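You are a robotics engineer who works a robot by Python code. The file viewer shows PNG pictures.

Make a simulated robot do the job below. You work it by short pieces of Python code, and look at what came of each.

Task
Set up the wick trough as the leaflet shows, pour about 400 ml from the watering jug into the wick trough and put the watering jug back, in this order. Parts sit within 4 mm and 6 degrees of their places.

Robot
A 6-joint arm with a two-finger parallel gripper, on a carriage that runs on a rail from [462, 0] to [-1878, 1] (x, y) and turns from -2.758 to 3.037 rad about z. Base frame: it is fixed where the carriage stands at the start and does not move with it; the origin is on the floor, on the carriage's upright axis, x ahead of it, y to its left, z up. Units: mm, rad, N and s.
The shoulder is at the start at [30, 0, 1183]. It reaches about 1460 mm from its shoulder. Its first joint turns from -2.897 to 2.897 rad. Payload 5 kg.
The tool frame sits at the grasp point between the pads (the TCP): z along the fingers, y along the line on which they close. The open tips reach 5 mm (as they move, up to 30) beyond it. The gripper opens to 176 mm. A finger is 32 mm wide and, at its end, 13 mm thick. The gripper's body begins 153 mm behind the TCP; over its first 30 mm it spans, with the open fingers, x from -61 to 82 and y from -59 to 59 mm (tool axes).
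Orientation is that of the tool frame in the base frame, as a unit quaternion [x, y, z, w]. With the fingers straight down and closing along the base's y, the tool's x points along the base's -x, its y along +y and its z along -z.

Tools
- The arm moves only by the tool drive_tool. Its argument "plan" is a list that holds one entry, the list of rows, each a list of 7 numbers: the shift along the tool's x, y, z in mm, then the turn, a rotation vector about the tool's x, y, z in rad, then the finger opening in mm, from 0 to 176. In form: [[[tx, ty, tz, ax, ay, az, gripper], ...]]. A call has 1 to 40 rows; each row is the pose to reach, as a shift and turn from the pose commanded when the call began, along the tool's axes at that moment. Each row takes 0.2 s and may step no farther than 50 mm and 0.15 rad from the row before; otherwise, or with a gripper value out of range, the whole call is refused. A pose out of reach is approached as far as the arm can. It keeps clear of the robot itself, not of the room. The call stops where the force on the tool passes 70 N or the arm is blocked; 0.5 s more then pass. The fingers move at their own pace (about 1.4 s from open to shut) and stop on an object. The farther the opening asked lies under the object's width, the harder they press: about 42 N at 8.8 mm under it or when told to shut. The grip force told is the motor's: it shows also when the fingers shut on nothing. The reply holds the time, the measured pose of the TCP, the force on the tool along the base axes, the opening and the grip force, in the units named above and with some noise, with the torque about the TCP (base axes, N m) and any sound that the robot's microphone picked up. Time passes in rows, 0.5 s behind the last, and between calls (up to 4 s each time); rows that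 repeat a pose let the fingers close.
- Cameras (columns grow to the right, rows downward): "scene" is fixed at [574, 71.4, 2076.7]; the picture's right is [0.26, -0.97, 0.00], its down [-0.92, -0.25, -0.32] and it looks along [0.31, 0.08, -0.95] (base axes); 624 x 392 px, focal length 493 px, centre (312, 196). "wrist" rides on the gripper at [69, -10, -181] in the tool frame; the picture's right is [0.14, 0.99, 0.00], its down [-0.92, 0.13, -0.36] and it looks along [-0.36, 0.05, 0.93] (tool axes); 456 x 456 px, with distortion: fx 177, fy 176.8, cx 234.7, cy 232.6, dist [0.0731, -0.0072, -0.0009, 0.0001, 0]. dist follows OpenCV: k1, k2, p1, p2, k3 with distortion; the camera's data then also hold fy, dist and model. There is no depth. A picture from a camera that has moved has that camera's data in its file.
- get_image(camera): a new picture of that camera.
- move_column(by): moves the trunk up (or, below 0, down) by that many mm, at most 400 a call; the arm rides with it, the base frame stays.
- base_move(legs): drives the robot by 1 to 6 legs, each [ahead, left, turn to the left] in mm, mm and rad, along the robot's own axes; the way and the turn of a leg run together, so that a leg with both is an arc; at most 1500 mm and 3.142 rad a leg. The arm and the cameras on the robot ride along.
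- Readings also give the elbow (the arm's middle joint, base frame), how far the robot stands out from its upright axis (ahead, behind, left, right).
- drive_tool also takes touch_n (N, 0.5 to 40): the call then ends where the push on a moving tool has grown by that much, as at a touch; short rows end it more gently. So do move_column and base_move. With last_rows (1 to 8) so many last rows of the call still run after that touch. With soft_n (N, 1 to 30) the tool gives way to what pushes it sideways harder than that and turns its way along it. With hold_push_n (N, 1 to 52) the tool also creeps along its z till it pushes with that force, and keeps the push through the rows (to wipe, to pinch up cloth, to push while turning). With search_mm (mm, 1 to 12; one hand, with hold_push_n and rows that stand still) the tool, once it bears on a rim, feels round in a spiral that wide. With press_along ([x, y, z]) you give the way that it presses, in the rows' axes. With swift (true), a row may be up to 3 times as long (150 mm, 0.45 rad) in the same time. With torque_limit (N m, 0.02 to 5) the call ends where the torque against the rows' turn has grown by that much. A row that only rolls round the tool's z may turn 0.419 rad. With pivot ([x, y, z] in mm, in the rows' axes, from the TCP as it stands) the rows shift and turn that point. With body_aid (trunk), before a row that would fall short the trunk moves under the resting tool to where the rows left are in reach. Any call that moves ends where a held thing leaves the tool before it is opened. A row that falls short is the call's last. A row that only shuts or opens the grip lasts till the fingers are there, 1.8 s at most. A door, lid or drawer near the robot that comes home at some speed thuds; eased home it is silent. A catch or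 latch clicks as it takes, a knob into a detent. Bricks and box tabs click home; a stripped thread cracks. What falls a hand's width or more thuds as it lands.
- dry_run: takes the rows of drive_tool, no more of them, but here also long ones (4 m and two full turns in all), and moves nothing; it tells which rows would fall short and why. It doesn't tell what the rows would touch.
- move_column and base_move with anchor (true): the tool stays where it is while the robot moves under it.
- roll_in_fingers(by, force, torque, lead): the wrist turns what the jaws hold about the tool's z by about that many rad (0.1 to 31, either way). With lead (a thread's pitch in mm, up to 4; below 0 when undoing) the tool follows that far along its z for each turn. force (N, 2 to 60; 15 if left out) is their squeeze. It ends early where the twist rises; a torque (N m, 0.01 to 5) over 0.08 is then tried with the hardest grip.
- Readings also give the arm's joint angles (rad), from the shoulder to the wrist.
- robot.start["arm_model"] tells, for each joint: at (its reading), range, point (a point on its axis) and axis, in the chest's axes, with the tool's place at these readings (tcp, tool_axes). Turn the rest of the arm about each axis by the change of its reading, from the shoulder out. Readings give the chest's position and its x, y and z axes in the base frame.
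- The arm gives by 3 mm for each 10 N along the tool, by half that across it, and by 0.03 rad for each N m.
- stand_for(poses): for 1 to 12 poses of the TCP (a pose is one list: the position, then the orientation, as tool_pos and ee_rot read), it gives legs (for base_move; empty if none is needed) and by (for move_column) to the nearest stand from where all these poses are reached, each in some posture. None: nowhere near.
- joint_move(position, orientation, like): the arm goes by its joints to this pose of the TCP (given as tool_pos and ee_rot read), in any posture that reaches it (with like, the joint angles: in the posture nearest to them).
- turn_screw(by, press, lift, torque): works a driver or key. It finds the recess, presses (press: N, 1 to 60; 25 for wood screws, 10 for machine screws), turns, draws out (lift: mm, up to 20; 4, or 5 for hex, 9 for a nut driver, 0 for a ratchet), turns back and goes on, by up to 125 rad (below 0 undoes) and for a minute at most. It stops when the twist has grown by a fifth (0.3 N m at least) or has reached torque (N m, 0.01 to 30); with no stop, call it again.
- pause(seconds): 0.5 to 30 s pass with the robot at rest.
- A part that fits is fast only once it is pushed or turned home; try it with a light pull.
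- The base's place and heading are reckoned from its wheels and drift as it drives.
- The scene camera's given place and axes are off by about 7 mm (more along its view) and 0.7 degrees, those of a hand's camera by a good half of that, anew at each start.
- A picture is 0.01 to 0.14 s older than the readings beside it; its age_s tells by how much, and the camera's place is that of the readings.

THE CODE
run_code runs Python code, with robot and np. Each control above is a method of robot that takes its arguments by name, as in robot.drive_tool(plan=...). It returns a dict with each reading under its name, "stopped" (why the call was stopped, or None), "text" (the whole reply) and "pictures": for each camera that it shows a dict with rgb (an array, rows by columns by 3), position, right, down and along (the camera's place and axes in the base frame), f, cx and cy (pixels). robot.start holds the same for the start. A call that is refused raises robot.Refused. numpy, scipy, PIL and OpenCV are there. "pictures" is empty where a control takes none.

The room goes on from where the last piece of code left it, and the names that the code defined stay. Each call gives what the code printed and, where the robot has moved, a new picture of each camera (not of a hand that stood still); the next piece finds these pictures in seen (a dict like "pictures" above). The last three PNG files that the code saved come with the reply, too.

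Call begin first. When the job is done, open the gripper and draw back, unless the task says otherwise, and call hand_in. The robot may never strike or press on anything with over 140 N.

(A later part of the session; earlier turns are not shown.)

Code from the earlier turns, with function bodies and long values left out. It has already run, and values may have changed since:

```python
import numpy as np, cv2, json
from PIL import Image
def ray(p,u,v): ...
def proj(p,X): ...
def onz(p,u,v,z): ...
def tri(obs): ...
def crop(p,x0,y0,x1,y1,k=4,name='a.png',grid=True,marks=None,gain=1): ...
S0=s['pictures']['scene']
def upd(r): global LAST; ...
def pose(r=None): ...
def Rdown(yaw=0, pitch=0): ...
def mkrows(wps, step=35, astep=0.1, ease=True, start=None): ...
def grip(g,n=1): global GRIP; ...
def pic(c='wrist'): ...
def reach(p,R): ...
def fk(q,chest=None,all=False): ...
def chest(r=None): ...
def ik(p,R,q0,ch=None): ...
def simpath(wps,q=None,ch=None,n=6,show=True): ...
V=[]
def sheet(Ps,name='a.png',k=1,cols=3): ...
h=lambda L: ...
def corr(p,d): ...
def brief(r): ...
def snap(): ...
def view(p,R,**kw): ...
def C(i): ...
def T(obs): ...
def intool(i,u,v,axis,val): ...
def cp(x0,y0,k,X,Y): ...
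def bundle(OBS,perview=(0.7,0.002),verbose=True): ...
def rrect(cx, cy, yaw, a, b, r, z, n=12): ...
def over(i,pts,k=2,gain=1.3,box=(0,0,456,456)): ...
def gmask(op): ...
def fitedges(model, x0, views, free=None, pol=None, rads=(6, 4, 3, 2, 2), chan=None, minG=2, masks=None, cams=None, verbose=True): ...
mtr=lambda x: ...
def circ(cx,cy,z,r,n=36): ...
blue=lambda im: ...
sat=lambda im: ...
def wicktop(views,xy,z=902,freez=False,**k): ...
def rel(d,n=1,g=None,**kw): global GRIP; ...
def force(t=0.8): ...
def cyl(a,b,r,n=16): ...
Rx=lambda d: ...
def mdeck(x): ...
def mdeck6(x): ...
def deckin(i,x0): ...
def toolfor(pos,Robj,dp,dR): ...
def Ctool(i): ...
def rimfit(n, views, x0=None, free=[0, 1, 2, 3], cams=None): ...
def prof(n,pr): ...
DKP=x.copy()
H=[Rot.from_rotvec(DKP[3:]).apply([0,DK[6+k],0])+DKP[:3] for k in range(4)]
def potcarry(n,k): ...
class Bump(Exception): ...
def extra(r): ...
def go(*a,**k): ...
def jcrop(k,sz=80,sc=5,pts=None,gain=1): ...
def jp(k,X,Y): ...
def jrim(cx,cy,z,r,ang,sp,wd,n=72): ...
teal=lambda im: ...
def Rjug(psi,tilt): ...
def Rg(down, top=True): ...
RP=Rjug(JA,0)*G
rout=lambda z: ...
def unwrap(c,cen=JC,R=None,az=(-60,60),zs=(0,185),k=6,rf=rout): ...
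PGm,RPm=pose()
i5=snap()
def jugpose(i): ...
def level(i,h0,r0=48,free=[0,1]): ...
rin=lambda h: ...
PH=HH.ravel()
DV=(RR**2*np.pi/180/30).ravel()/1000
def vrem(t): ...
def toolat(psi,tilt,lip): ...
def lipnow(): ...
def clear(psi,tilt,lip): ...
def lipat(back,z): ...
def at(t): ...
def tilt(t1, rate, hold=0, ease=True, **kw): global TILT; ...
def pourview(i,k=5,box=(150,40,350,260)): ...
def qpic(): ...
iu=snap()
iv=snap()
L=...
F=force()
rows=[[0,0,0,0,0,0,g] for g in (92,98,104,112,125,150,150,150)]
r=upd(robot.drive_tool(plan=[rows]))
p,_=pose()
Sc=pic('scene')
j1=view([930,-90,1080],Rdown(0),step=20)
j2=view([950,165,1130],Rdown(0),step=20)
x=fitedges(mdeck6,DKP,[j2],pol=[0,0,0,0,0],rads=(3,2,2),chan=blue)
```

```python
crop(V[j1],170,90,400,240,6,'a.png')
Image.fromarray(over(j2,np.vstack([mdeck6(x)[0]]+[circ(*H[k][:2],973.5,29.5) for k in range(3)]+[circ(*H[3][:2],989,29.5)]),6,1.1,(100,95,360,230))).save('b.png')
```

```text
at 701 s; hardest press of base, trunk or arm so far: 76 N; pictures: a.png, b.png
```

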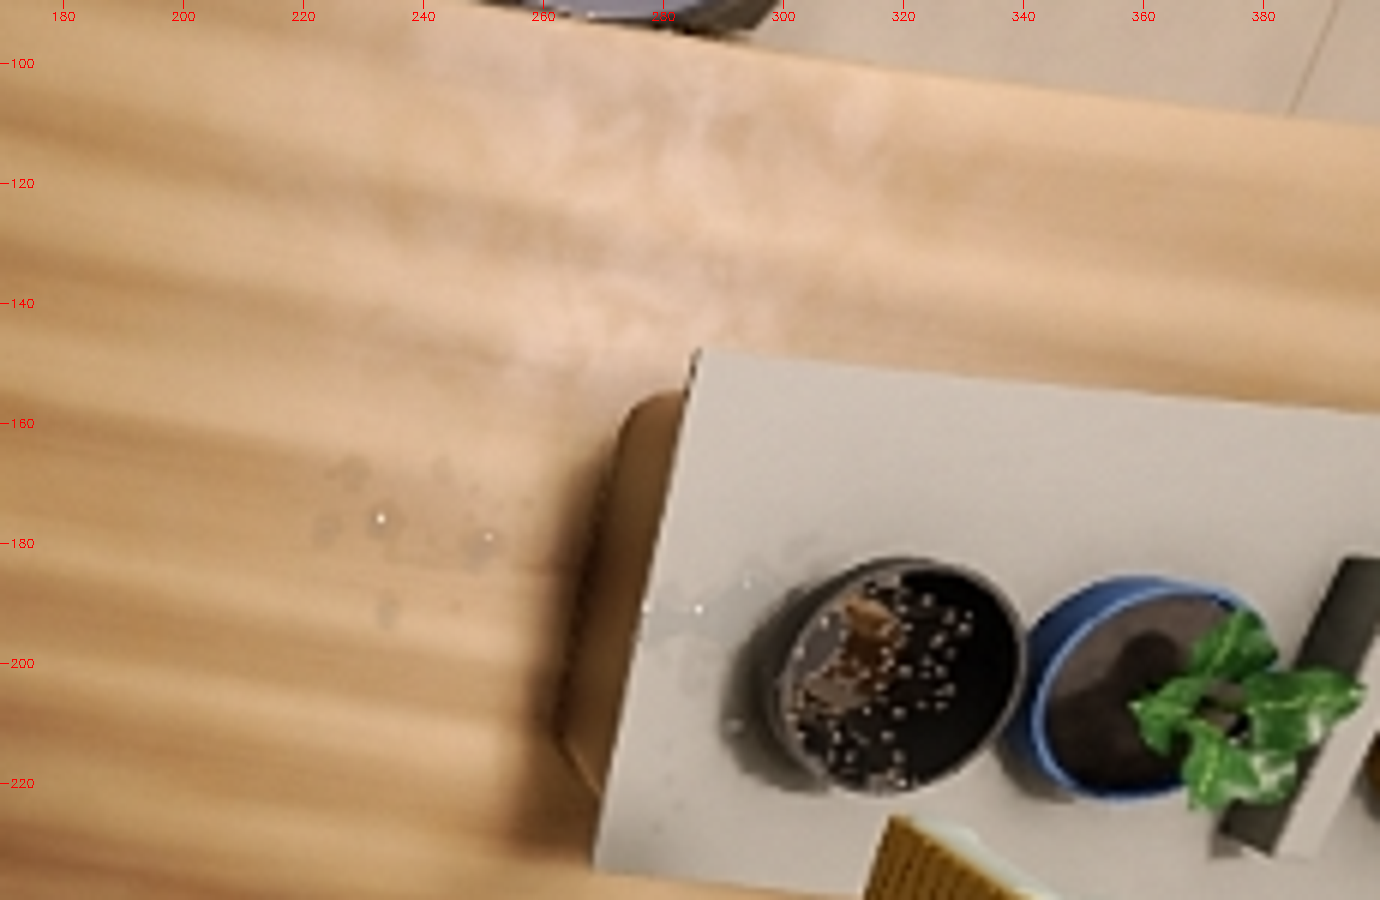

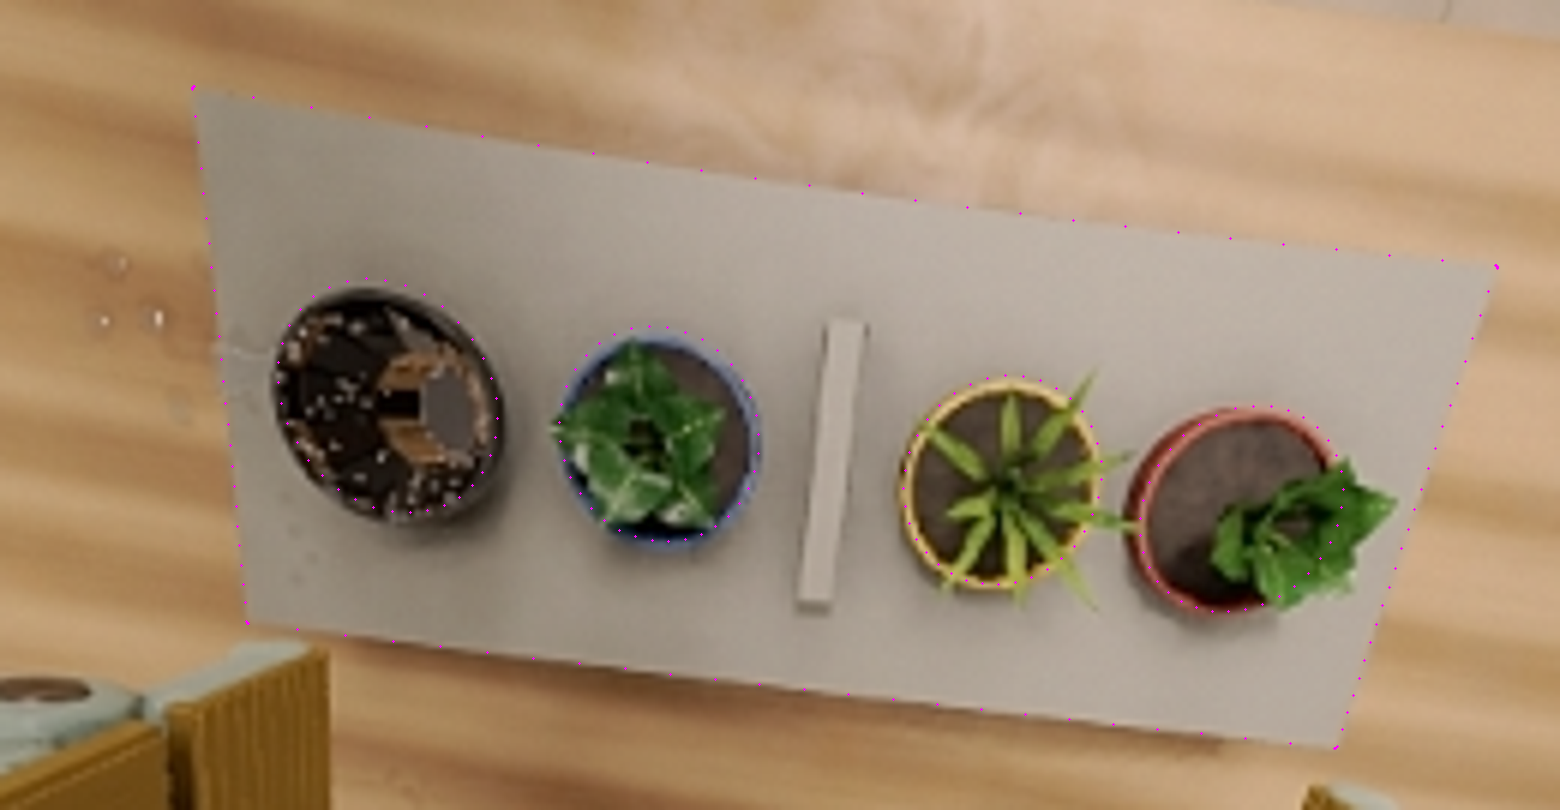

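```python
go([800,-280,1220],Rdown(0),step=25)
force(1)
Sf=pic('scene')
crop(Sf,200,20,570,290,4,'a.png',grid=False);
```

```text
t 705.8 pos [802.1, -280.4, 1219.2] q [0.0, 1.0, 0.001, 0.0] F [0.0, -0.4, 0.3] T [0.02, 0.02, 0.01] open 175.9 gf 0.1 stop None
pause [802.2, -280.0, 1219.1] F [0.2, -0.5, -0.8] T [-0.04, -0.02, 0.04] [0.01, -0.1, -0.06] []
at 707 s; hardest press of base, trunk or arm so far: 76 N; pictures: scene, wrist, a.png
```

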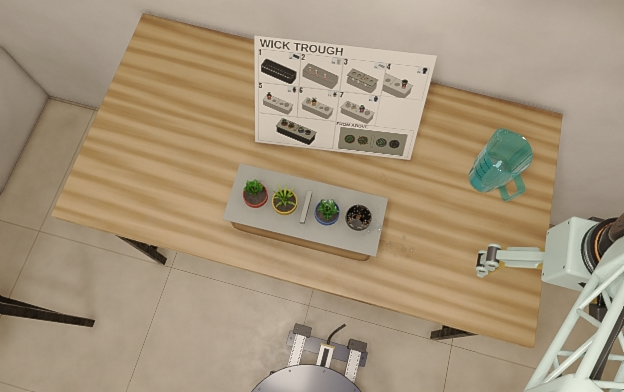

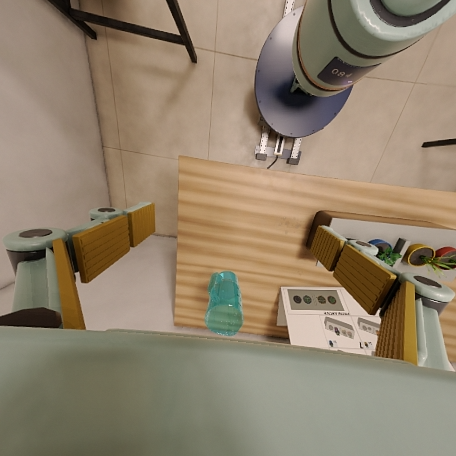

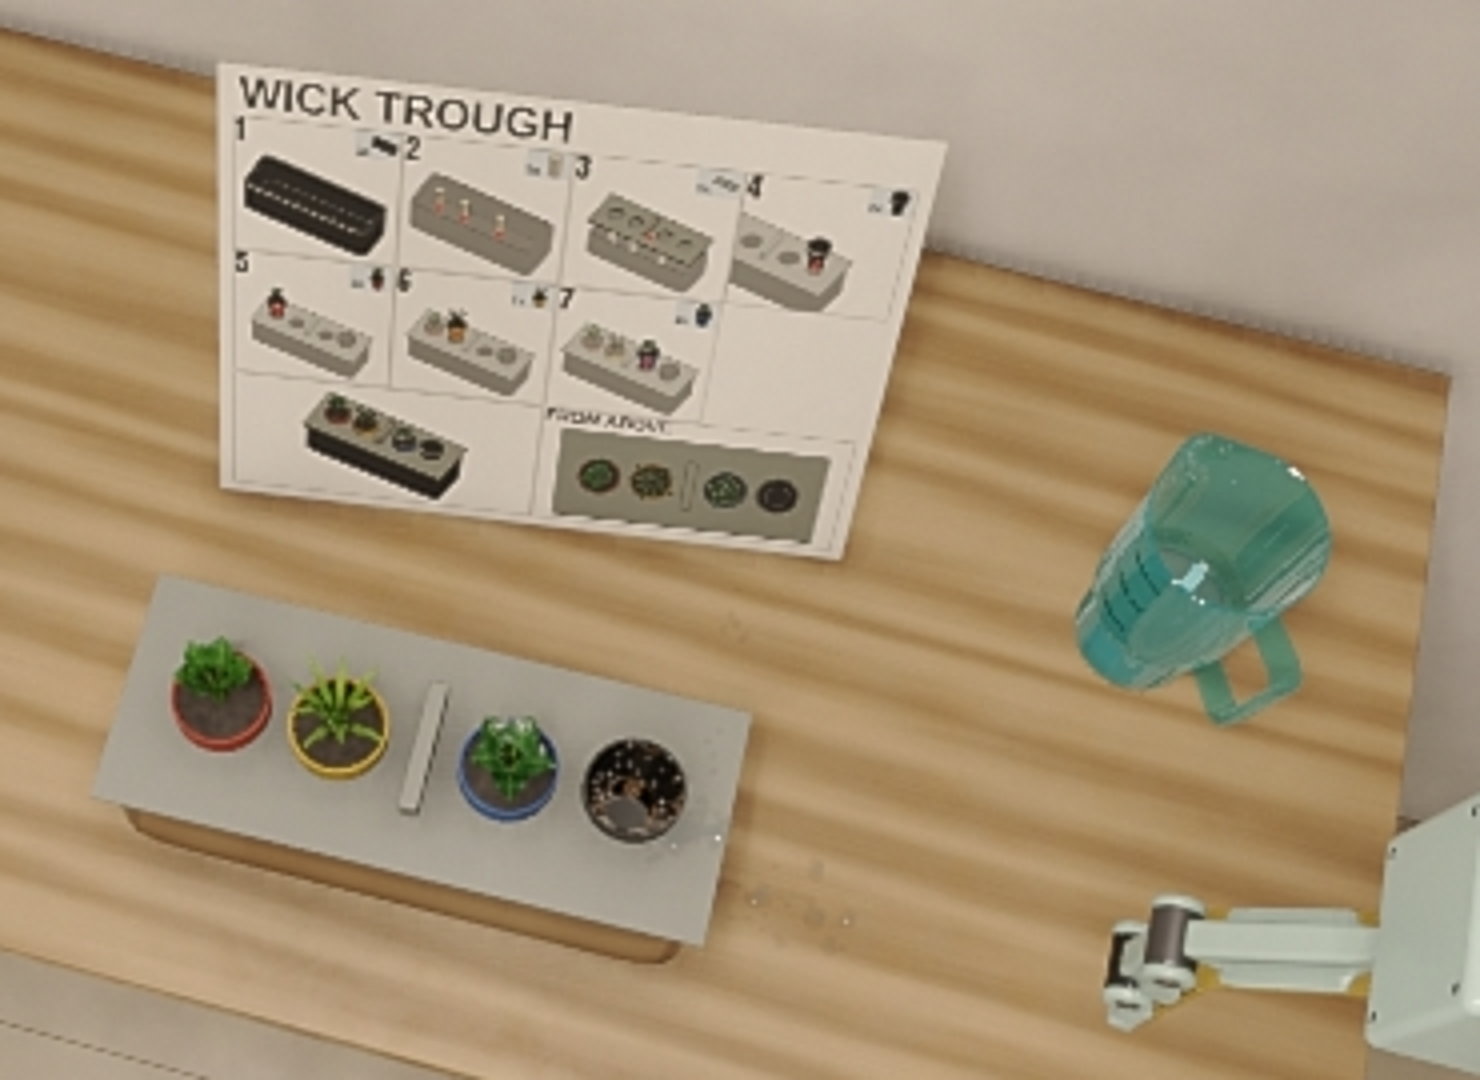

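Request:
hand_in()

```text
Handed in.
```

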